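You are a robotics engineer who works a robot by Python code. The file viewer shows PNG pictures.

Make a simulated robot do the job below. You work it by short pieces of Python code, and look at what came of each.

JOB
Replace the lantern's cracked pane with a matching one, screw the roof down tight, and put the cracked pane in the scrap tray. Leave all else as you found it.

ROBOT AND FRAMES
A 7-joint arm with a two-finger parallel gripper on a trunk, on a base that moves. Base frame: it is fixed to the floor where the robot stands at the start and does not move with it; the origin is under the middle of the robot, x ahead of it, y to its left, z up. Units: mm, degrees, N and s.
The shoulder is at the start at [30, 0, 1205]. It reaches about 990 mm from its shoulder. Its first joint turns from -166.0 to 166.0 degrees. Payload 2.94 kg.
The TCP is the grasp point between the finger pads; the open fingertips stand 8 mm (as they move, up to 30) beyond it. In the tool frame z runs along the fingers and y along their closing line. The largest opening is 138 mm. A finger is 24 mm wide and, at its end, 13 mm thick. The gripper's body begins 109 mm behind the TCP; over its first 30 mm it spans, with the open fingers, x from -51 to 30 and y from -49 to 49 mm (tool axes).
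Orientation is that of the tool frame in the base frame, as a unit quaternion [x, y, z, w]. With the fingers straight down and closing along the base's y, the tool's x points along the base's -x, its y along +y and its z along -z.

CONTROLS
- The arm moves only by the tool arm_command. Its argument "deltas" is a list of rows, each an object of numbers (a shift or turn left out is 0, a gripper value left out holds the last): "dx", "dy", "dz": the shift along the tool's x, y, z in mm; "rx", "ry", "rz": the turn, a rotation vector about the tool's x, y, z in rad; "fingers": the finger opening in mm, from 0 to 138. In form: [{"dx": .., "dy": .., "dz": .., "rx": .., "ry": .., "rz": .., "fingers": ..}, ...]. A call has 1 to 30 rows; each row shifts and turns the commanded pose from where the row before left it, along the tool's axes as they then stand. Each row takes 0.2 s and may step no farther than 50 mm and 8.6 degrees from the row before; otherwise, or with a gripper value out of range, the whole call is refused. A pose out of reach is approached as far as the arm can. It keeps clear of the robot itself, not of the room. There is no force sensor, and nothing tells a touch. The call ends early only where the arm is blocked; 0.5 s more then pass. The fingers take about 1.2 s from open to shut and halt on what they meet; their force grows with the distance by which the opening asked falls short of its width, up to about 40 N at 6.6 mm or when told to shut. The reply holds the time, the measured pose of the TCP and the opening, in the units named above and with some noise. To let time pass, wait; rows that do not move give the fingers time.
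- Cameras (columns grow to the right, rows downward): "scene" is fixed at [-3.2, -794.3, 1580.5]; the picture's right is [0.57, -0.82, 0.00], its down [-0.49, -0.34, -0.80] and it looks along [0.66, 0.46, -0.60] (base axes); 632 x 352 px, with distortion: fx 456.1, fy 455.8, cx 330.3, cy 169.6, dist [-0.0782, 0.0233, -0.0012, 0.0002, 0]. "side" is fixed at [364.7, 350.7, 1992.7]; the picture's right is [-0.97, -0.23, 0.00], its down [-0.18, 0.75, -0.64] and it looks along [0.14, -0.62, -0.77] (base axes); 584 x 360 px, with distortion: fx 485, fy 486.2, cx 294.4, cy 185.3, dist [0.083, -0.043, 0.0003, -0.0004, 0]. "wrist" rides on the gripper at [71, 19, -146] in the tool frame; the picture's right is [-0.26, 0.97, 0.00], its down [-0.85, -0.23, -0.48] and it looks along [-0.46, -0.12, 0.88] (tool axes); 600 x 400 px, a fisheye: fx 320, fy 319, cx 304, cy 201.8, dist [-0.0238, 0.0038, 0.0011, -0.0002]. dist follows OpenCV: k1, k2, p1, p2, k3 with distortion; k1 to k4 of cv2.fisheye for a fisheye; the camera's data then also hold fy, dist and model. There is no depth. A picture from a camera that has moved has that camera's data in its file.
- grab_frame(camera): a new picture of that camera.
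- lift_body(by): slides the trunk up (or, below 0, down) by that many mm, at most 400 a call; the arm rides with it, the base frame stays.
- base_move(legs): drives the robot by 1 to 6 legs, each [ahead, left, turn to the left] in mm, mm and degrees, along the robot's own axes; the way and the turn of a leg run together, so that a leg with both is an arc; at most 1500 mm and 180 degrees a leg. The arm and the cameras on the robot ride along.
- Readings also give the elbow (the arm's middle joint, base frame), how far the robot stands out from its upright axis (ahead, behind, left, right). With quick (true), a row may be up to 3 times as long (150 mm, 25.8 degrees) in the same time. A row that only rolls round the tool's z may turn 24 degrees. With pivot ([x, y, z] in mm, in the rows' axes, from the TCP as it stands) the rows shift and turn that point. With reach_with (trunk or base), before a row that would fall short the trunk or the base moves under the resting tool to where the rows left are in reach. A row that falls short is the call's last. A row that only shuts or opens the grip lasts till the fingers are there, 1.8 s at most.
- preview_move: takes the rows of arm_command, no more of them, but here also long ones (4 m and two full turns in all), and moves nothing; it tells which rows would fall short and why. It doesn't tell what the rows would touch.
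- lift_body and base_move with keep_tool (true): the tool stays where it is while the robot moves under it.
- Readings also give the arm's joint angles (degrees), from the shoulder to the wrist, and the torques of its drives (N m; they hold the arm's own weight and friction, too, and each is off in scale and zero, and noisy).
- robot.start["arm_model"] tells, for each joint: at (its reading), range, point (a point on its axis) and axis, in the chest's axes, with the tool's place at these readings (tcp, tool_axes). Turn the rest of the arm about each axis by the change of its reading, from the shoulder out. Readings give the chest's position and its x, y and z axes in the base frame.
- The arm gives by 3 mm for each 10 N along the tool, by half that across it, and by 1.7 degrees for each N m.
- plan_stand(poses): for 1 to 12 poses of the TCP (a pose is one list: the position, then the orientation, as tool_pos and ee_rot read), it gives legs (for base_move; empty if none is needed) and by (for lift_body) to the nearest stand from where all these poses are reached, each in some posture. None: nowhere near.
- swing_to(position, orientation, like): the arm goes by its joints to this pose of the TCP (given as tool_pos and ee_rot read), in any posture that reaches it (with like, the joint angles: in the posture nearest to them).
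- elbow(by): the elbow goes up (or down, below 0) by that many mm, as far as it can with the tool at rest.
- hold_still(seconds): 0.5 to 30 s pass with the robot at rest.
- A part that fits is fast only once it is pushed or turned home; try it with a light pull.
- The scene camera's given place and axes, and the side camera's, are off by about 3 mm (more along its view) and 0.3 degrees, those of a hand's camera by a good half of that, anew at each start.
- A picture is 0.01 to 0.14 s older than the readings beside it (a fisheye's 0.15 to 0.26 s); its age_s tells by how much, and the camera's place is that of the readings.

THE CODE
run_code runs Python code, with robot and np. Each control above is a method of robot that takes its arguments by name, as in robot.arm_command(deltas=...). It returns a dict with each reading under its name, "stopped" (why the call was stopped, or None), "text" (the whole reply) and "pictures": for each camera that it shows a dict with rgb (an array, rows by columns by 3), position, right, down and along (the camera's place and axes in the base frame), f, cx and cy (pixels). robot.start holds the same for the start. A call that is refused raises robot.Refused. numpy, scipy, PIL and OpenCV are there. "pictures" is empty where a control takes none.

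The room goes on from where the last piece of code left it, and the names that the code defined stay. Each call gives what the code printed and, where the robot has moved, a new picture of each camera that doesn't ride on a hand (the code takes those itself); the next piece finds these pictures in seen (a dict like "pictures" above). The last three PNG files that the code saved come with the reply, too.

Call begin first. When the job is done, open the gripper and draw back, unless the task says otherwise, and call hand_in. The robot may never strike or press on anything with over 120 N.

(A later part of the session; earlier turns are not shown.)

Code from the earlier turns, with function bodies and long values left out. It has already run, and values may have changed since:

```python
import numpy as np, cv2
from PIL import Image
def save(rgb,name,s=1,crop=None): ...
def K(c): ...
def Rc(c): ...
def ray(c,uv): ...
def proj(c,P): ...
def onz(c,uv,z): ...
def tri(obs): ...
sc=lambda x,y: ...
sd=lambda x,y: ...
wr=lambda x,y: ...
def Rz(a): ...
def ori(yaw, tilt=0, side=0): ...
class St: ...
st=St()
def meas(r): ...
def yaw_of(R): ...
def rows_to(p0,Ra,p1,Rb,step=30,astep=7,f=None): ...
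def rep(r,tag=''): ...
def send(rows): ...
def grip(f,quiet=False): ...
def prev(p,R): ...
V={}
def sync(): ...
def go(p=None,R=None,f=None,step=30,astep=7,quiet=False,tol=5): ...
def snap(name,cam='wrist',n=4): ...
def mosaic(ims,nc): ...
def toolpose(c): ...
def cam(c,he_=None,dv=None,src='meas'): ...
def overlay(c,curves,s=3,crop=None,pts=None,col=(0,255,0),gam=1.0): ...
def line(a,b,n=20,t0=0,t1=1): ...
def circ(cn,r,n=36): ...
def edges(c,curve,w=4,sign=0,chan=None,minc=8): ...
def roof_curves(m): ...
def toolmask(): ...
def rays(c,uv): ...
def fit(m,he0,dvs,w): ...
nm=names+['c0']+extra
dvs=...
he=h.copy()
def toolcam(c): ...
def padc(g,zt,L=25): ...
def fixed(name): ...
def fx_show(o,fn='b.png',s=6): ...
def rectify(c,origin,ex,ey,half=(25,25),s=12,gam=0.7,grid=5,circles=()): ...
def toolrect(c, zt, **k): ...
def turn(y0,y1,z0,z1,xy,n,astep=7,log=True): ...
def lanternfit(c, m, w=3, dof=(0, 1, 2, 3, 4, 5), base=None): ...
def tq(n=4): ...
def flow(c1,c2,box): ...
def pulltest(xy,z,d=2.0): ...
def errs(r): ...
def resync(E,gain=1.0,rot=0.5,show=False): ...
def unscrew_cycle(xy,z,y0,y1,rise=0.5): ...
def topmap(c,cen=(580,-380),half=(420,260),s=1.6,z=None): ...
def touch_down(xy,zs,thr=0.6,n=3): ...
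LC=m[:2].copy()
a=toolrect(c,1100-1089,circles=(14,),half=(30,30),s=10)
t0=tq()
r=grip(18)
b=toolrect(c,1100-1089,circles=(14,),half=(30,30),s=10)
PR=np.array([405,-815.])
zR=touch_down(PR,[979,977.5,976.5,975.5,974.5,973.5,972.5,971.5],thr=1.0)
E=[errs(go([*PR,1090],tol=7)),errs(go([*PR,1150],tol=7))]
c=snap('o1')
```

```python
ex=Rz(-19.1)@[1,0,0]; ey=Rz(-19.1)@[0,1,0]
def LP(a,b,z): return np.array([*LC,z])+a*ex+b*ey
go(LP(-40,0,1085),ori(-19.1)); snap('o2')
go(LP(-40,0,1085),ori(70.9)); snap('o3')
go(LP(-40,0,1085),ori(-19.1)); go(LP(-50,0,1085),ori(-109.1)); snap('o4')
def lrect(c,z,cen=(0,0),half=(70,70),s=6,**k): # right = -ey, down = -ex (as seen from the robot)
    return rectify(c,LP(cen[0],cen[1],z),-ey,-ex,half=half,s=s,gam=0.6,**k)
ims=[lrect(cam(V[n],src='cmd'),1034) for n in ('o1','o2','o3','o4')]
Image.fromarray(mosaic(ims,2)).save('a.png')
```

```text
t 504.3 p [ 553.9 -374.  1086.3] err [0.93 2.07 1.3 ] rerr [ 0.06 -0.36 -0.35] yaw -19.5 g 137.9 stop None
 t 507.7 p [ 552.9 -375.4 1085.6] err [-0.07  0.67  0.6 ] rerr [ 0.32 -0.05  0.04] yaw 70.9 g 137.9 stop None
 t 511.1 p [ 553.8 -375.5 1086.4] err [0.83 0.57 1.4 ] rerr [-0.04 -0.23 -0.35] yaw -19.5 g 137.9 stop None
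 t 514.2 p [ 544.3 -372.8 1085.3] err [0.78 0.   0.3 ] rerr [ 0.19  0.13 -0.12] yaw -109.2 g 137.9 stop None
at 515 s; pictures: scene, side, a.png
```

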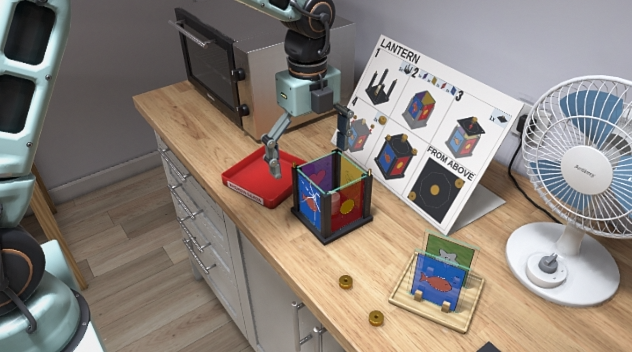

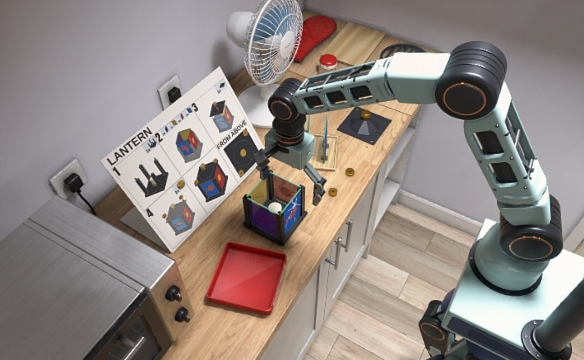

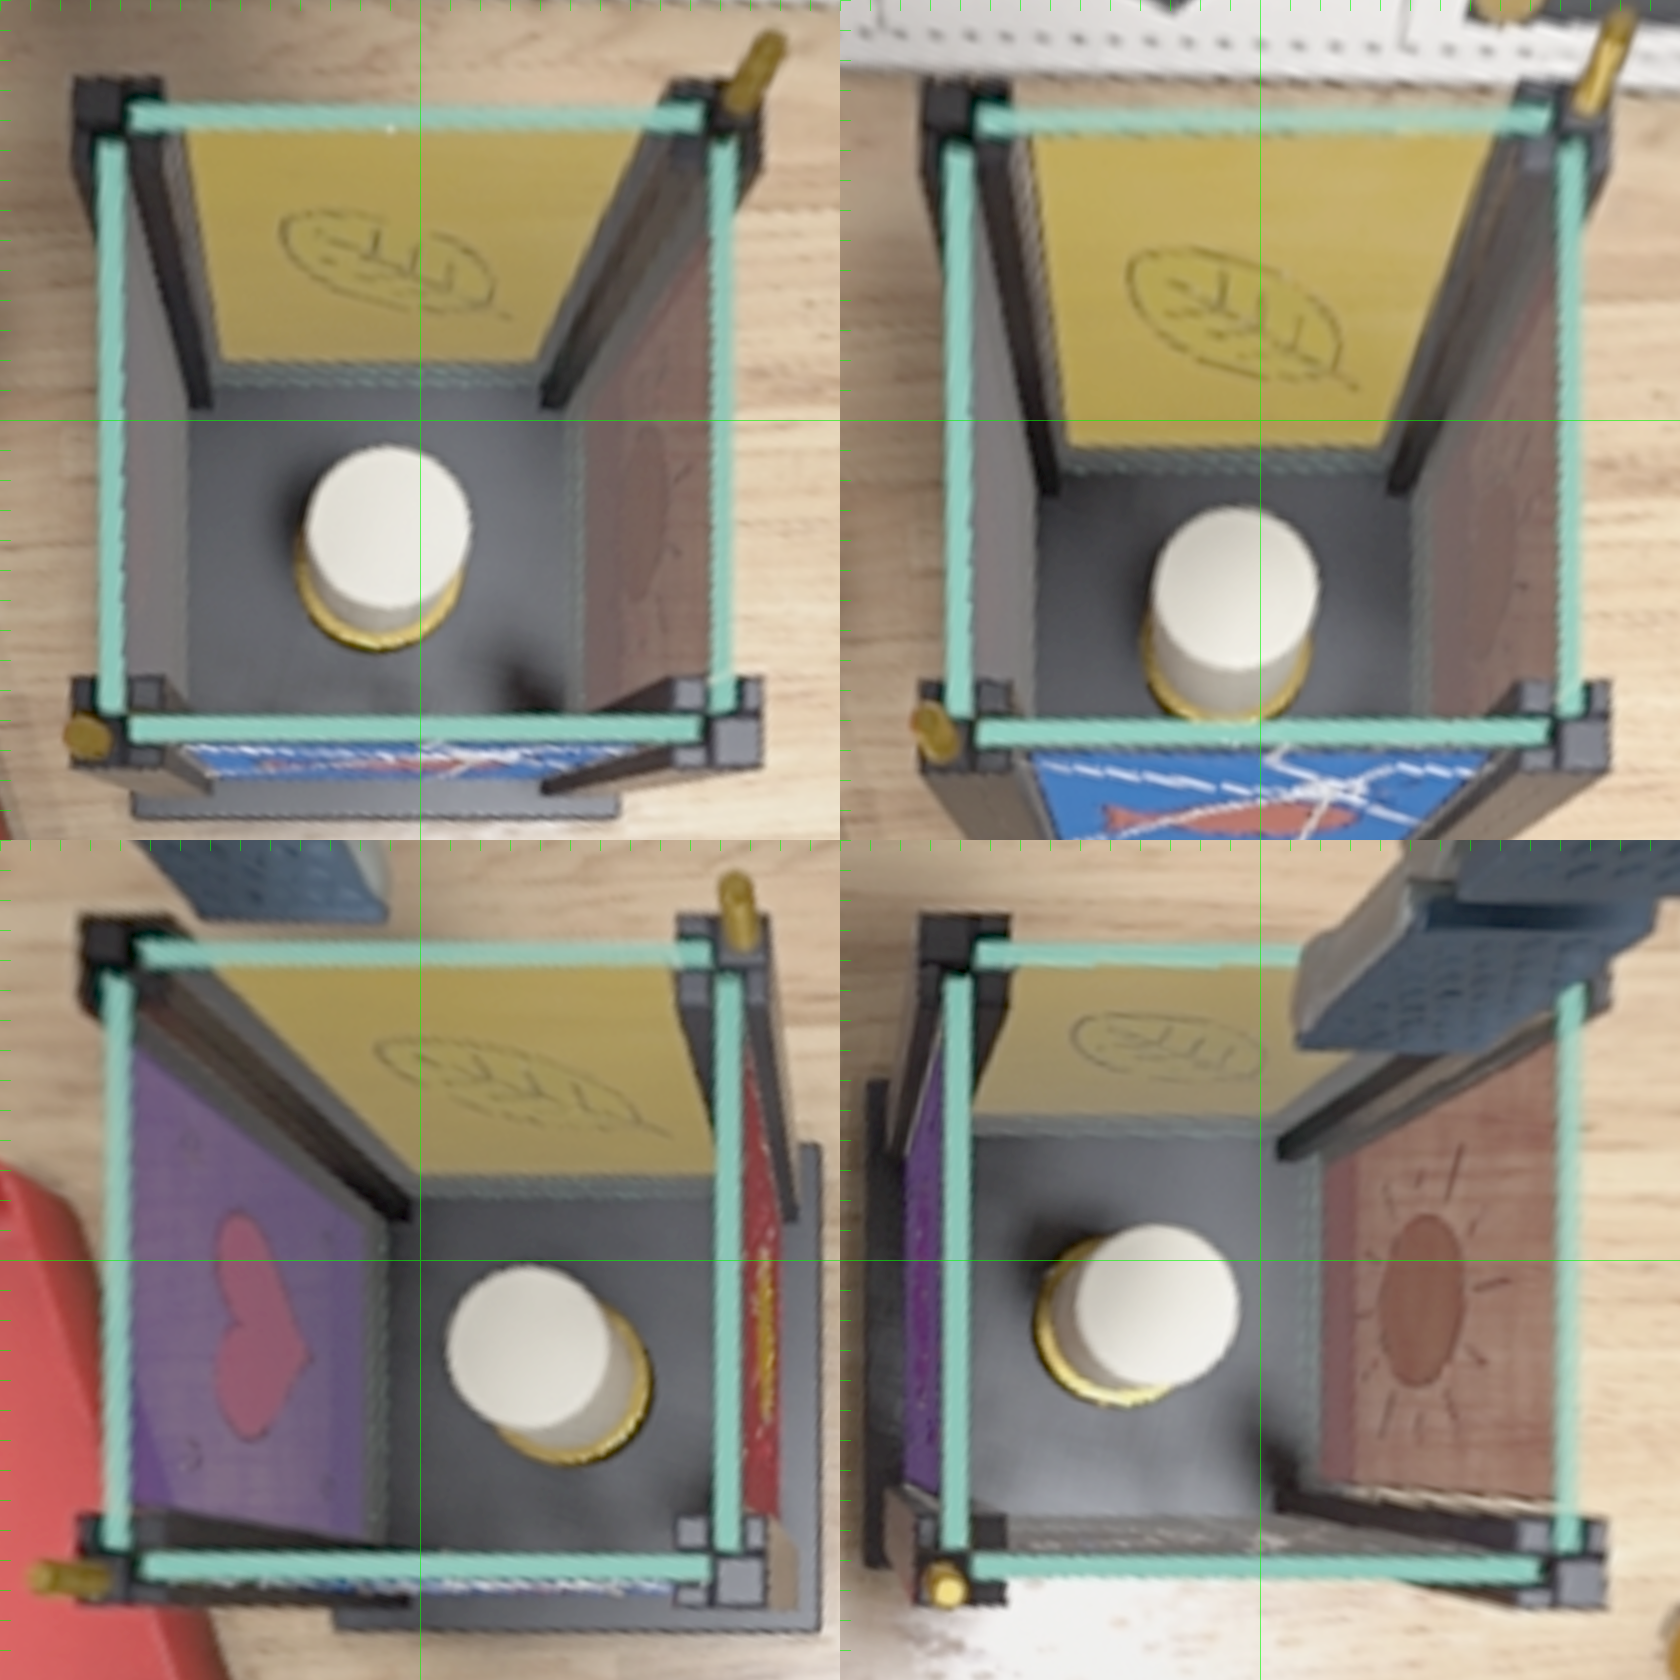

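```python
ims=[lrect(cam(V['o4'],src='cmd'),1033.5,cen=(-51,50),half=(14,14),s=20,grid=2),lrect(cam(V['o3'],src='cmd'),1033.5,cen=(-51,-50),half=(14,14),s=20,grid=2),lrect(cam(V['o1'],src='cmd'),1033.5,cen=(-51,-50),half=(14,14),s=20,grid=2)]
Image.fromarray(np.hstack(ims)).save('a.png')
grip(24)
E=[errs(go(LP(-51.2,0,1080),ori(-109.1)))]
E.append(errs(go(LP(-51.2,0,1068),step=5)))
E.append(errs(go(LP(-51.2,0,1050),step=5)))
E.append(errs(go(LP(-51.2,0,1036),step=4)))
print(np.mean(E,0))
c=snap('g1')
Image.fromarray(toolrect(c,1036-1032.5,half=(40,70),s=8)).save('b.png')
save(c['rgb'],'c.png',2)
```

```text
grip t 516.0 p [ 544.2 -372.8 1085.3] err [0.68 0.   0.3 ] rerr [0.19 0.13 0.14] yaw -109.0 g 23.8 stop None
 t 516.5 p [ 543.1 -372.  1079.9] err [ 0.71  0.41 -0.1 ] rerr [0.19 0.13 0.14] yaw -109.0 g 23.8 stop None
 t 517.4 p [ 543.2 -371.7 1069.3] err [0.81 0.71 1.3 ] rerr [0.12 0.23 0.14] yaw -109.0 g 23.8 stop None
 t 518.6 p [ 543.6 -372.5 1049.9] err [ 1.21 -0.09 -0.1 ] rerr [0.19 0.13 0.14] yaw -109.0 g 23.8 stop None
 t 519.7 p [ 543.  -372.7 1036.2] err [ 0.61 -0.29  0.2 ] rerr [0.12 0.23 0.14] yaw -109.0 g 23.8 stop None
[ 0.64 -0.52  0.12  0.15  0.18  0.14]
at 520 s; pictures: scene, side, a.png, b.png, c.png
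```

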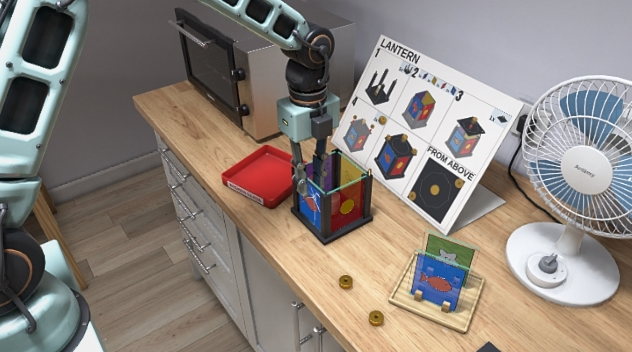

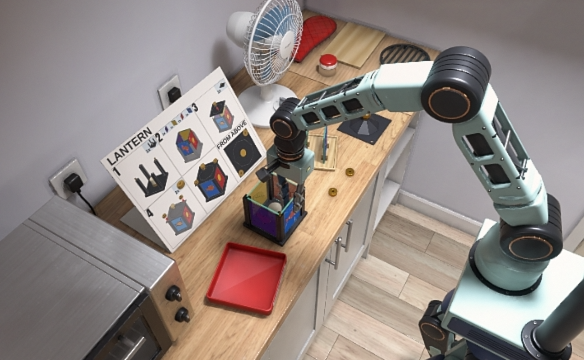

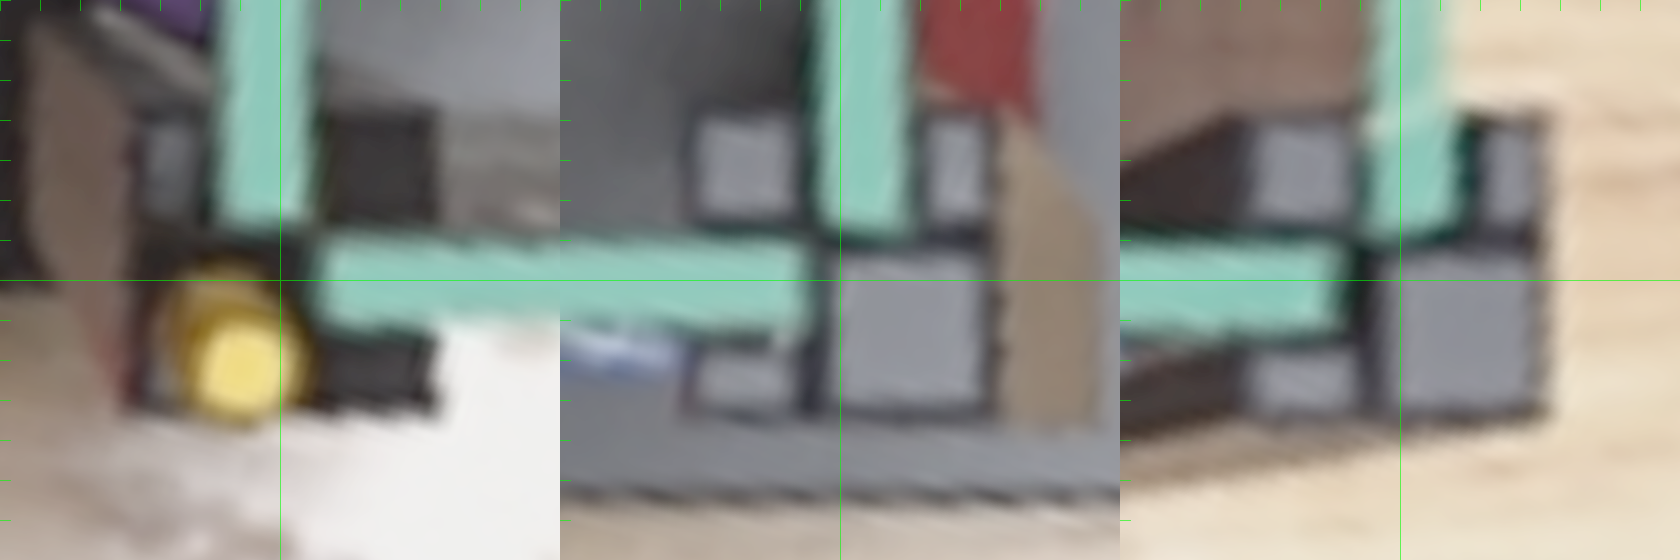

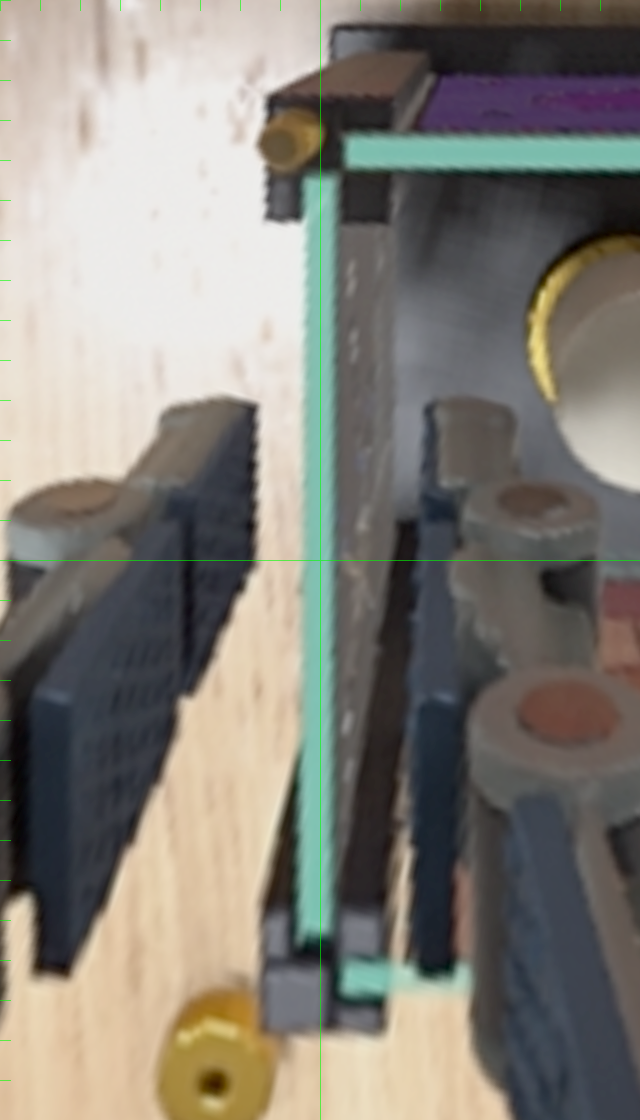

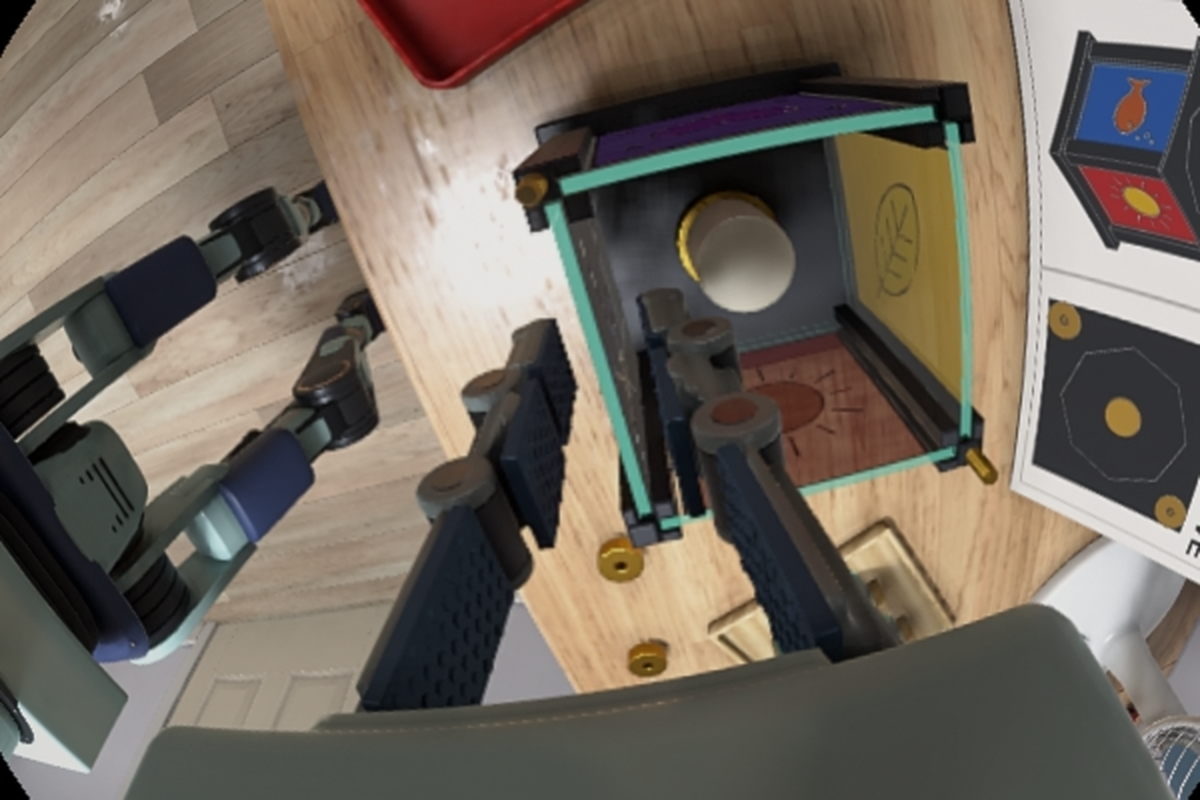

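```python
go(LP(-51.4,0,1036),ori(-109.4)); t0=tq()
r=grip(0); print(tq()-t0)
c=snap('g2'); a=toolrect(c,3.5,half=(25,65),s=8)
for z in (1039,1046):
    go(LP(-51.4,0,z),step=2); print(tq(3)-t0)
c=snap('g3'); b=toolrect(c,3.5,half=(25,65),s=8)
Image.fromarray(np.hstack([a,b])).save('a.png')
```

```text
t 520.7 p [ 543.1 -372.8 1036.7] err [ 0.9  -0.46  0.7 ] rerr [ 0.03  0.16 -0.14] yaw -109.5 g 23.8 stop None
grip t 523.5 p [ 543.  -372.7 1036.4] err [ 0.8  -0.36  0.4 ] rerr [-0.04  0.25 -0.14] yaw -109.5 g 3.9 stop None
[ 0.2  -0.26  0.02 -0.55 -0.04 -0.12 -0.02]
 t 526.7 p [ 544.6 -371.3 1038.8] err [ 2.4   1.04 -0.2 ] rerr [ 0.03  0.16 -0.14] yaw -109.5 g 3.9 stop None
[-0.02 -0.26  0.04 -0.54  0.02 -0.03  0.02]
 t 529.5 p [ 542.9 -371.3 1047.1] err [0.7  1.04 1.1 ] rerr [ 0.03  0.16 -0.14] yaw -109.5 g 3.9 stop None
[-0.13 -0.07  0.   -0.57 -0.    0.01  0.04]
at 532 s; pictures: scene, side, a.png
```

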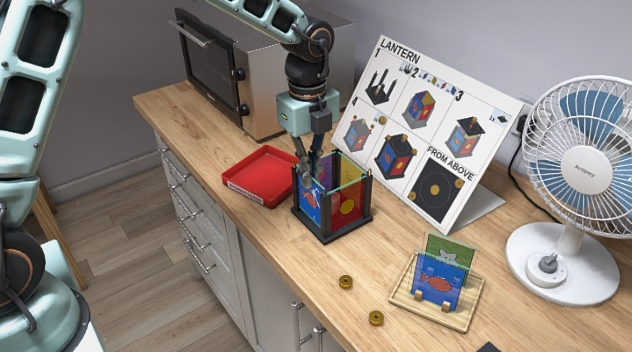

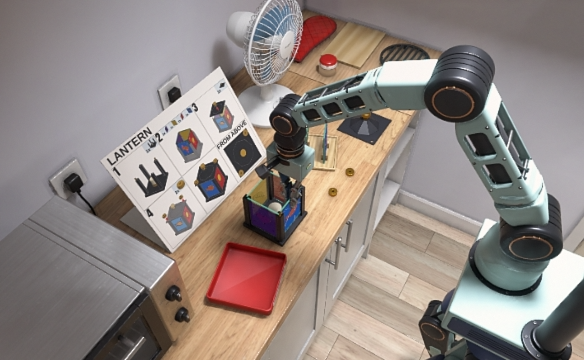

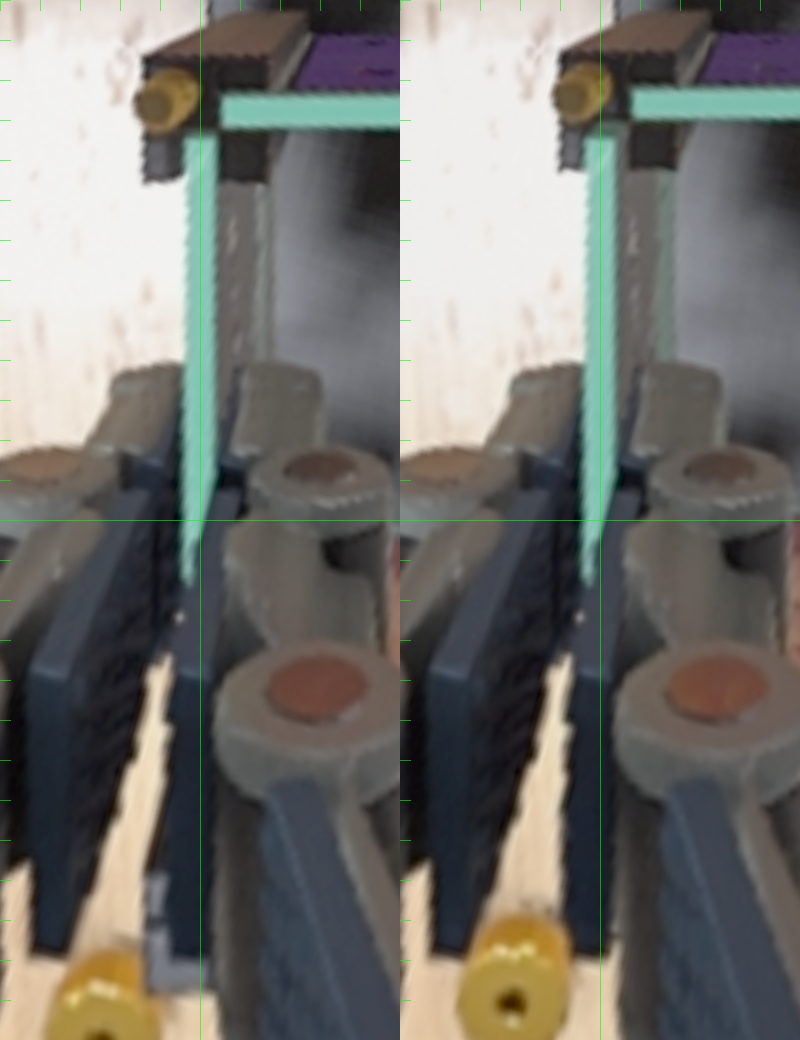

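```python
E=[]
for z in (1070,1100,1125,1138,1144,1150,1158):
    r=go(LP(-51.4,0,z),step=5); print(tq(2)-t0); E.append(errs(r)); snap('g%d'%z)
    if z in (1138,1158): fixed('g%d'%z)
print(np.mean(E,0))
ims=[rectify(toolcam(V['g%d'%z]),[0,0,z-1034],[0,1,0],[-1,0,0],half=(25,70),s=7,gam=0.6) for z in (1125,1138,1144,1150,1158)]
Image.fromarray(np.hstack(ims)).save('a.png')
Image.fromarray(np.hstack([overlay(V['g%d_scene'%z],[],7,(275,90,385,220),gam=0.8) for z in (1138,1158)])).save('b.png')
```

```text
t 532.8 p [ 541.9 -371.5 1070.6] err [-0.3   0.84  0.6 ] rerr [ 0.03  0.16 -0.14] yaw -109.5 g 3.9 stop None
[ 0.04 -0.14  0.17 -1.02 -0.02  0.07  0.03]
 t 536.0 p [ 542.7 -371.9 1101. ] err [0.5  0.44 1.  ] rerr [ 0.03  0.16 -0.14] yaw -109.5 g 3.9 stop None
[ 0.14  0.27  0.16 -1.08  0.02 -0.    0.01]
 t 538.9 p [ 543.  -371.7 1125.5] err [0.8  0.64 0.5 ] rerr [ 0.03  0.16 -0.14] yaw -109.5 g 3.9 stop None
[ 0.29  0.48  0.11 -1.    0.04  0.04  0.02]
 t 541.3 p [ 543.1 -371.9 1138.8] err [0.9  0.44 0.8 ] rerr [-0.04  0.25 -0.14] yaw -109.5 g 3.9 stop None
[ 0.11  0.64 -0.06 -1.04  0.01  0.03  0.02]
 t 543.4 p [ 543.2 -372.8 1145.1] err [ 1.   -0.46  1.1 ] rerr [ 0.03  0.16 -0.14] yaw -109.5 g 3.9 stop None
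[ 0.01  0.63  0.03 -1.12  0.   -0.01 -0.04]
 t 545.6 p [ 542.4 -371.7 1150.3] err [0.2  0.64 0.3 ] rerr [ 0.03  0.16 -0.14] yaw -109.5 g 3.9 stop None
[-0.19  0.62  0.34 -1.22 -0.   -0.02  0.02]
 t 547.8 p [ 542.7 -372.1 1157.5] err [ 0.5   0.24 -0.5 ] rerr [ 0.03  0.16 -0.14] yaw -109.5 g 3.9 stop None
[-0.07  0.33  0.13 -1.28  0.01  0.    0.01]
[ 0.31 -0.3   0.34  0.02  0.17 -0.14]
at 549 s; pictures: scene, side, a.png, b.png
```

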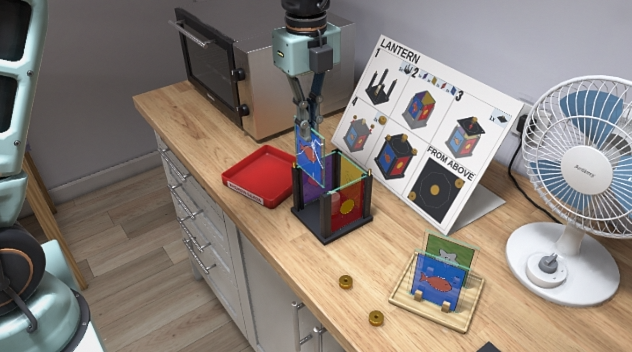

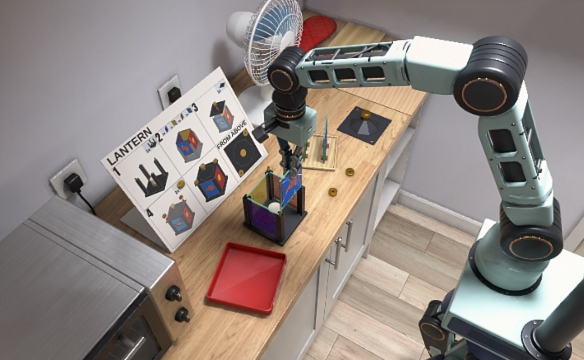

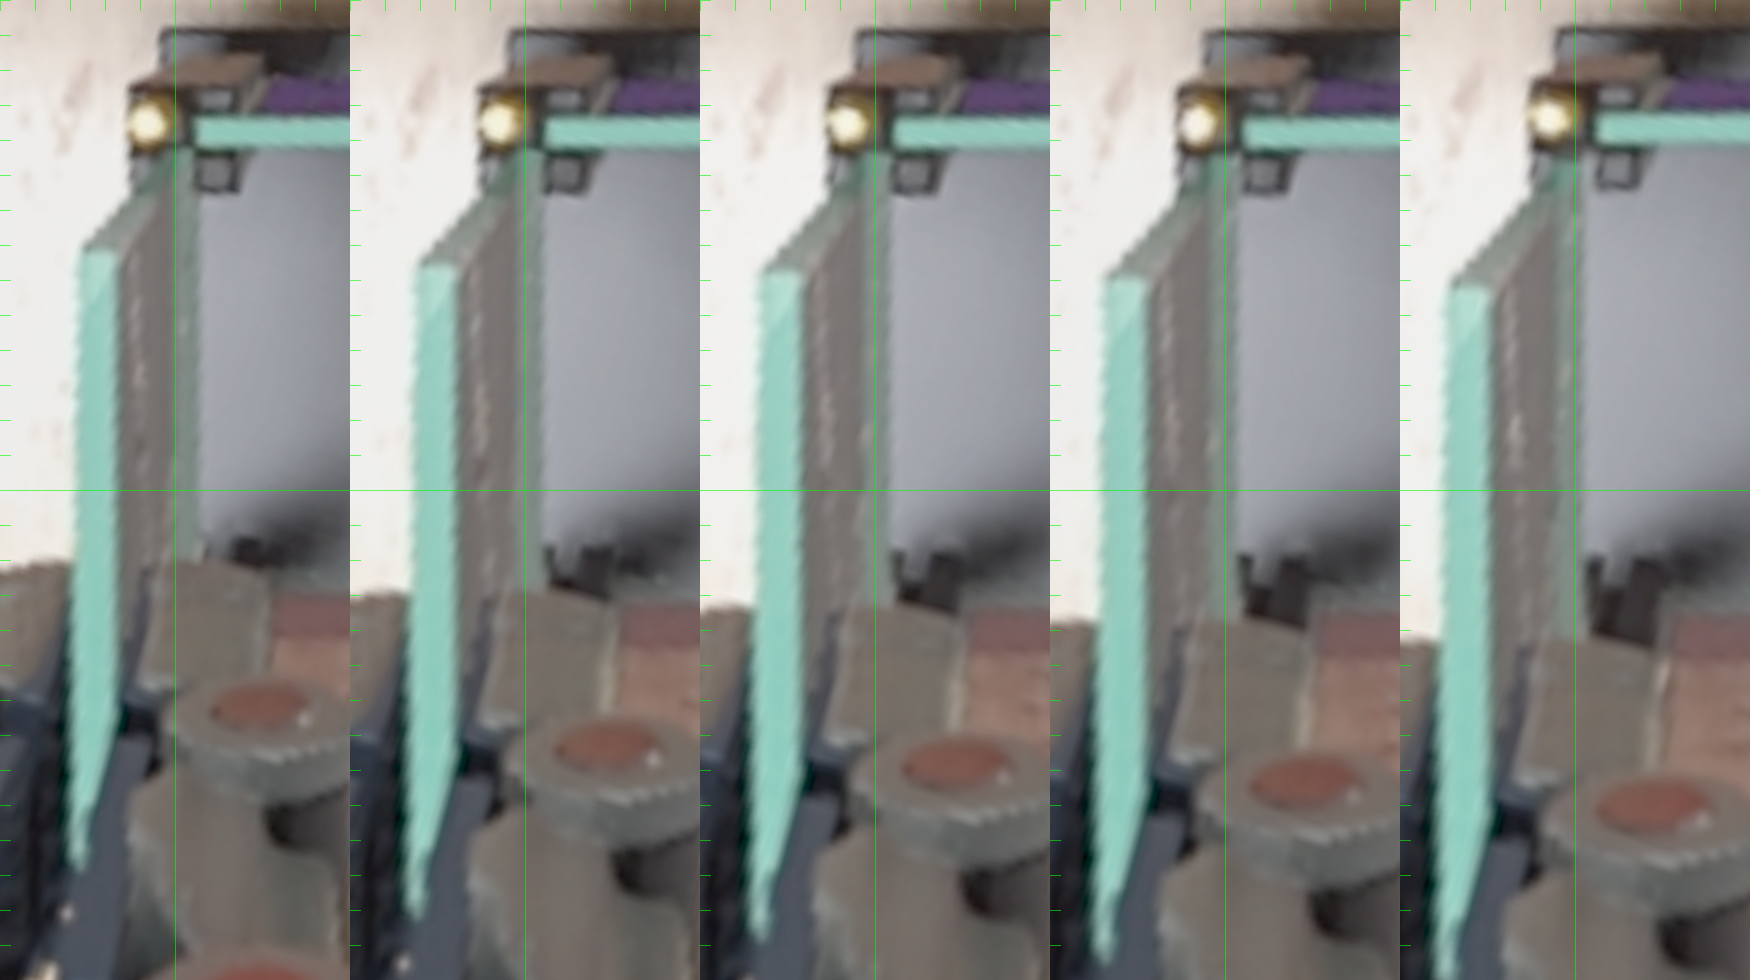

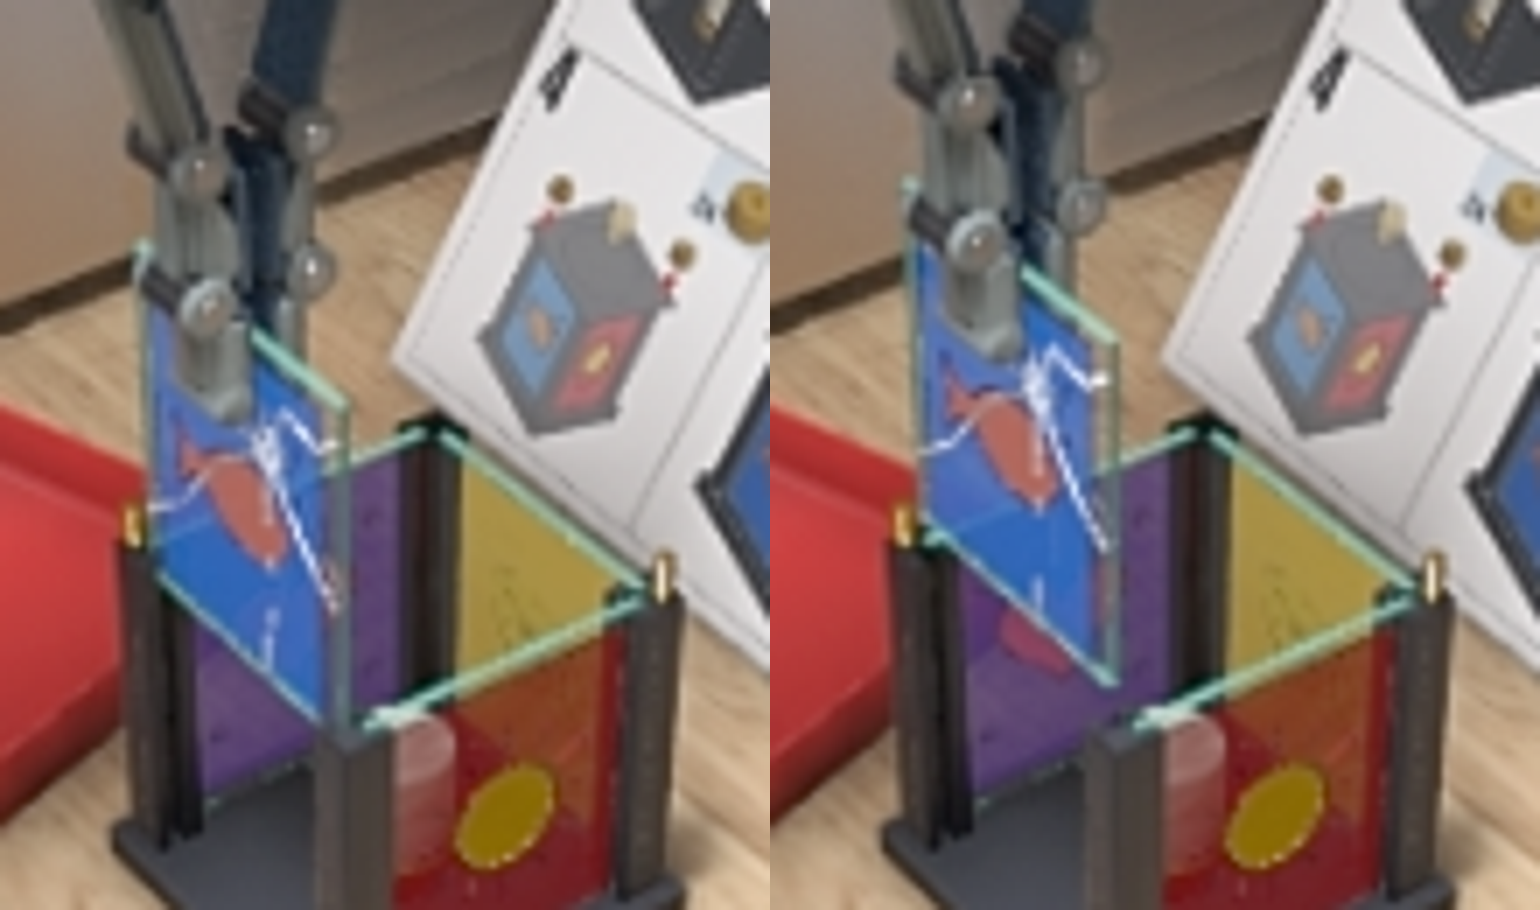

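```python
go(LP(-51.4,0,1185),step=10)
def onplane(c,uv,P0,n):
    o,d=ray(c,uv); return o+d*((np.array(P0)-o)@n)/(d@n)
s7=lambda x,y:(275+(x+.5)/7-.5,90+(y+.5)/7-.5)
cS=V['g1158_scene']
for nme,uv in dict(TR=(345,342),BR=(345,685),TL=(137,182),BL=(155,525),postFR=(345,740)).items():
    P=onplane(cS,s7(*uv),LP(-51.4,0,0),ex); print(nme,P,(P-LP(0,0,0))@ey)
def rrect(cx,cy,hx,hy,z,yaw=0):
    cs=[np.array([cx,cy,z])+Rz(yaw)@[a*hx,b*hy,0] for a,b in [(-1,-1),(1,-1),(1,1),(-1,1),(-1,-1)]]
    return [line(cs[i],cs[i+1],12) for i in range(4)]
ims=[]
for n,crop in (('cy-154',(70,0,250,170)),('e1',(360,0,540,170)),('cy116',(160,160,340,330))):
    i=nm.index(n); cc=cam(V[n],he,dvs[i],'cmd')
    im=overlay(cc,rrect(611,-196,79,79,934)+rrect(611,-196,75,75,913),3.3,crop,gam=0.8); ims.append(im)
Image.fromarray(np.hstack(ims)).save('a.png')
ims=[]
for n in ('cy-154','e1','cy116','e2','c0','cy26'):
    i=nm.index(n); cc=cam(V[n],he,dvs[i],'cmd')
    ims.append(rectify(cc,[611,-196,934],[0,-1,0],[-1,0,0],half=(100,100),s=2.8,gam=0.8,grid=10))
Image.fromarray(mosaic(ims,3)).save('b.png')
```

```text
t 550.4 p [ 542.8 -371.5 1184.6] err [ 0.6   0.84 -0.4 ] rerr [ 0.03  0.16 -0.14] yaw -109.5 g 3.9 stop None
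TR [ 528.97 -410.54 1155.04] -40.422405136043466
BR [ 529.49 -409.03 1045.96] -38.828466728137116
TL [ 559.95 -321.09 1155.68] 54.244476265967066
BL [ 560.05 -320.8  1043.27] 54.54665532818996
postFR [ 529.59 -408.76 1026.7 ] -38.5428486280455
at 550 s; pictures: scene, side, a.png, b.png
```

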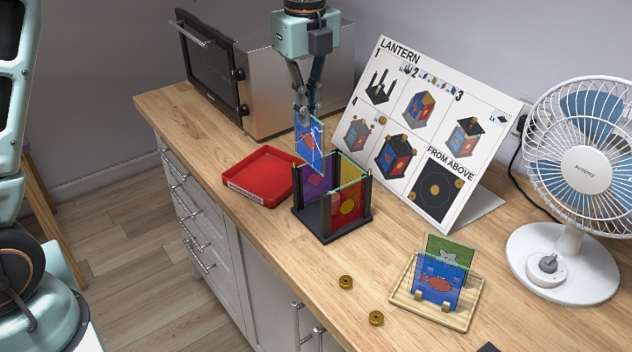

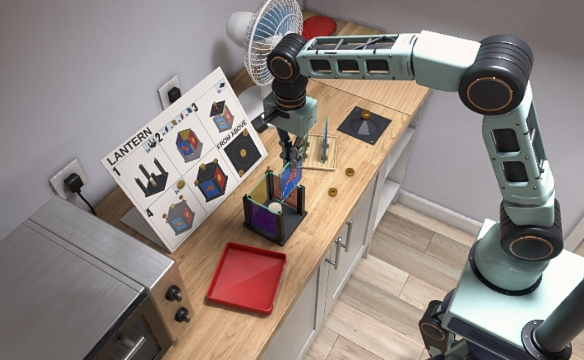

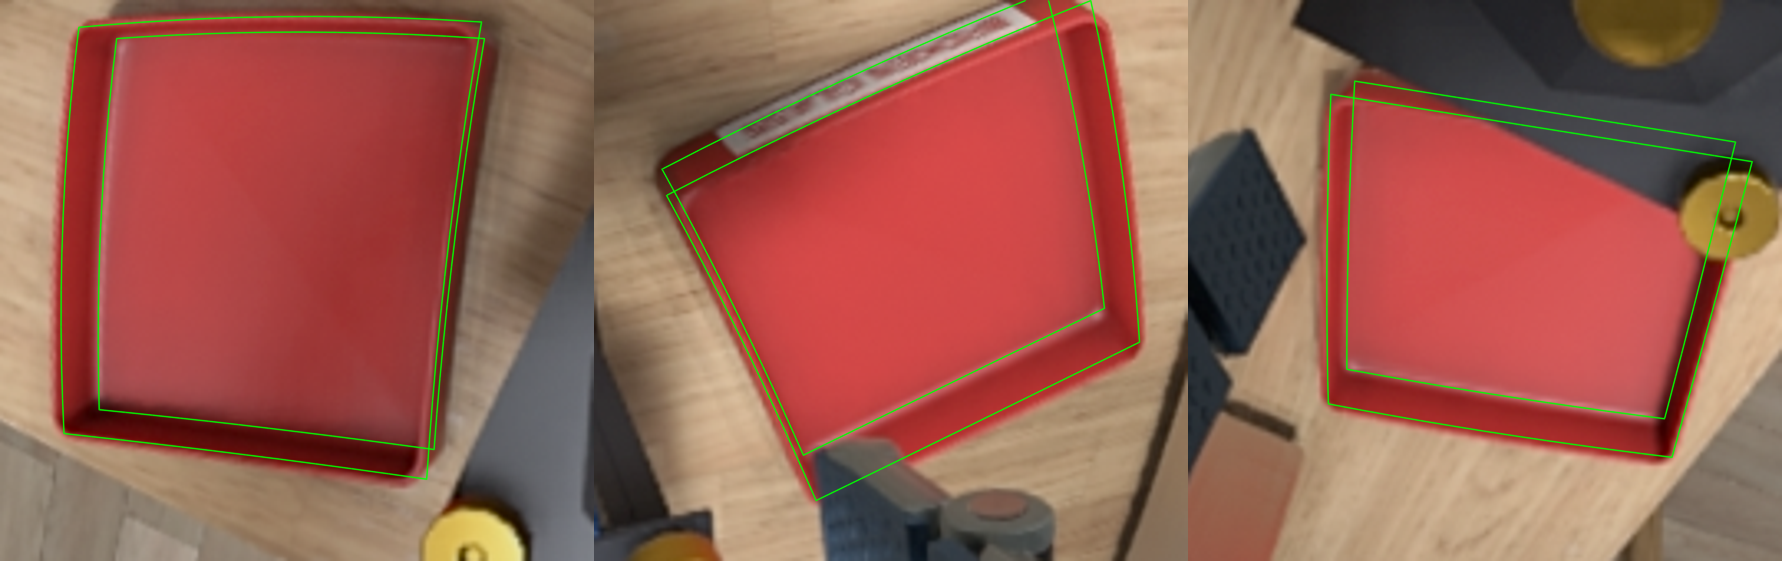

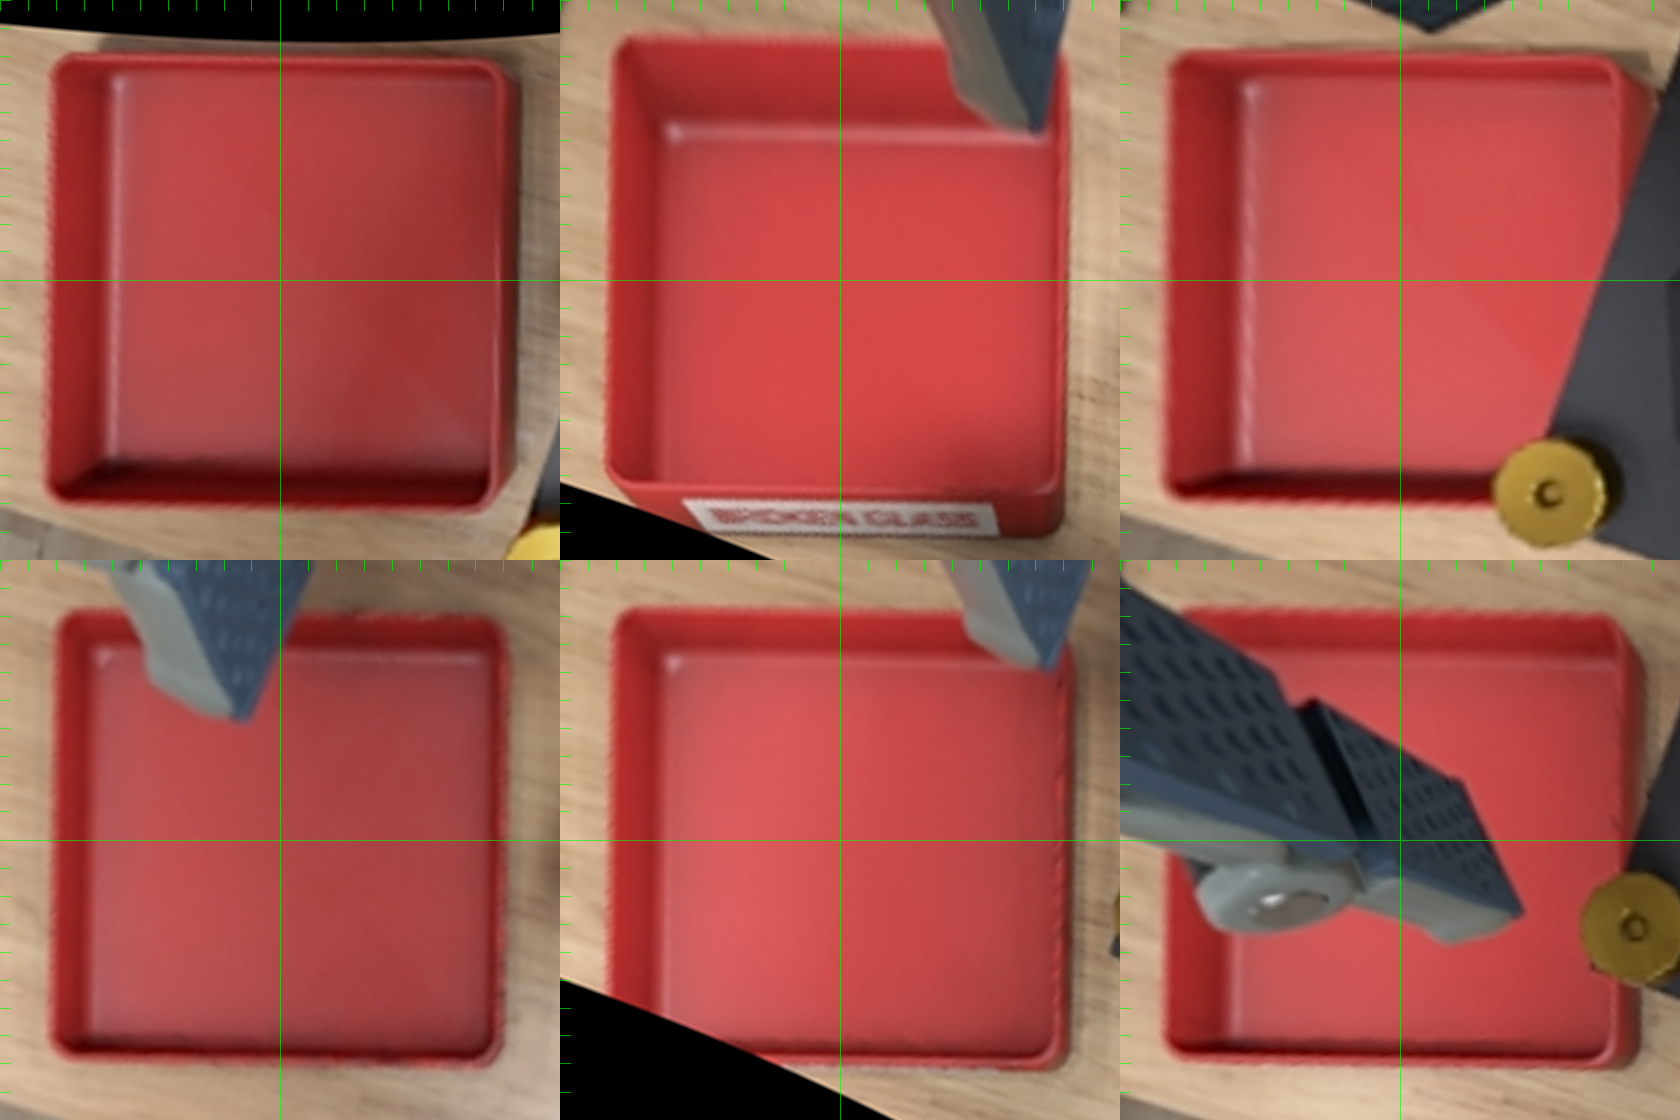

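```python
TY=-194.5
print(prev([600,TY,1185],ori(-91)))
E=[errs(go([575,TY,1185],ori(-91),step=20))]
E.append(errs(go([575,TY,1130],ori(-91),step=15)))
print(prev([600,TY,1070],ori(-91,0,-30)))
E.append(errs(go([600,TY,1070],ori(-91,0,-30),step=12,astep=4)))
print(st.last['text'])
E.append(errs(go([612,TY,1035],step=10)))
resync(E,show=True)
c=snap('t1'); save(c['rgb'],'a.png',2)
o=fixed('t1')
Image.fromarray(np.hstack([overlay(o['scene'],[],6,(205,85,335,215)),overlay(o['side'],[],6,(190,195,320,325))])).save('b.png')
```

```text
every row is in reach
 t 553.0 p [ 575.3 -193.3 1185.3] err [0.3 1.2 0.3] rerr [ 0.24 -0.08 -0.05] yaw -91.1 g 3.9 stop None
 t 554.2 p [ 575.7 -193.7 1130.9] err [0.7 0.8 0.9] rerr [ 0.16 -0.   -0.05] yaw -91.1 g 3.9 stop None
every row is in reach
 t 556.2 p [ 600.7 -192.7 1070.4] err [0.7 1.8 0.4] rerr [ 0.21 -0.16  0.22] yaw -90.9 g 3.9 stop None
t: 556.2
tool_pos: [600.7, -192.7, 1070.4]
ee_rot: [0.688, 0.678, 0.184, 0.184]
grip_width: 3.9
joint angles: [-37.7, 21.2, -9.8, 114.6, -12.3, 15.4, 114.7]
joint torques: [1.95, -15.91, -0.04, -8.27, -0.05, -0.82, -0.1]
elbow: [198.4, -233.5, 1531.3]
joints allow a turn about the tool's z of: [130.0, -330.0]
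trunk travel left (down, up): [-427.0, 27.0]
robot x, y, heading: [18.7, -276.9, -16.7]
stands out: [564.0, 283.0, 324.0, 283.0]
chest position: [16.1, -275.9, 1207.1]
chest axes: [[0.9575, -0.2885, 0.0], [0.2885, 0.9575, -0.0002], [0.0, 0.0001, 1.0]]
 t 557.4 p [ 612.5 -194.4 1036.7] err [0.5 0.1 1.7] rerr [0.1  0.   0.02] yaw -91.0 g 3.9 stop None
  resync [ 0.35  0.28  0.62  0.18 -0.06  0.03] sd [0.17 0.62 0.55 0.06 0.07 0.11]
at 558 s; pictures: scene, side, a.png, b.png
```

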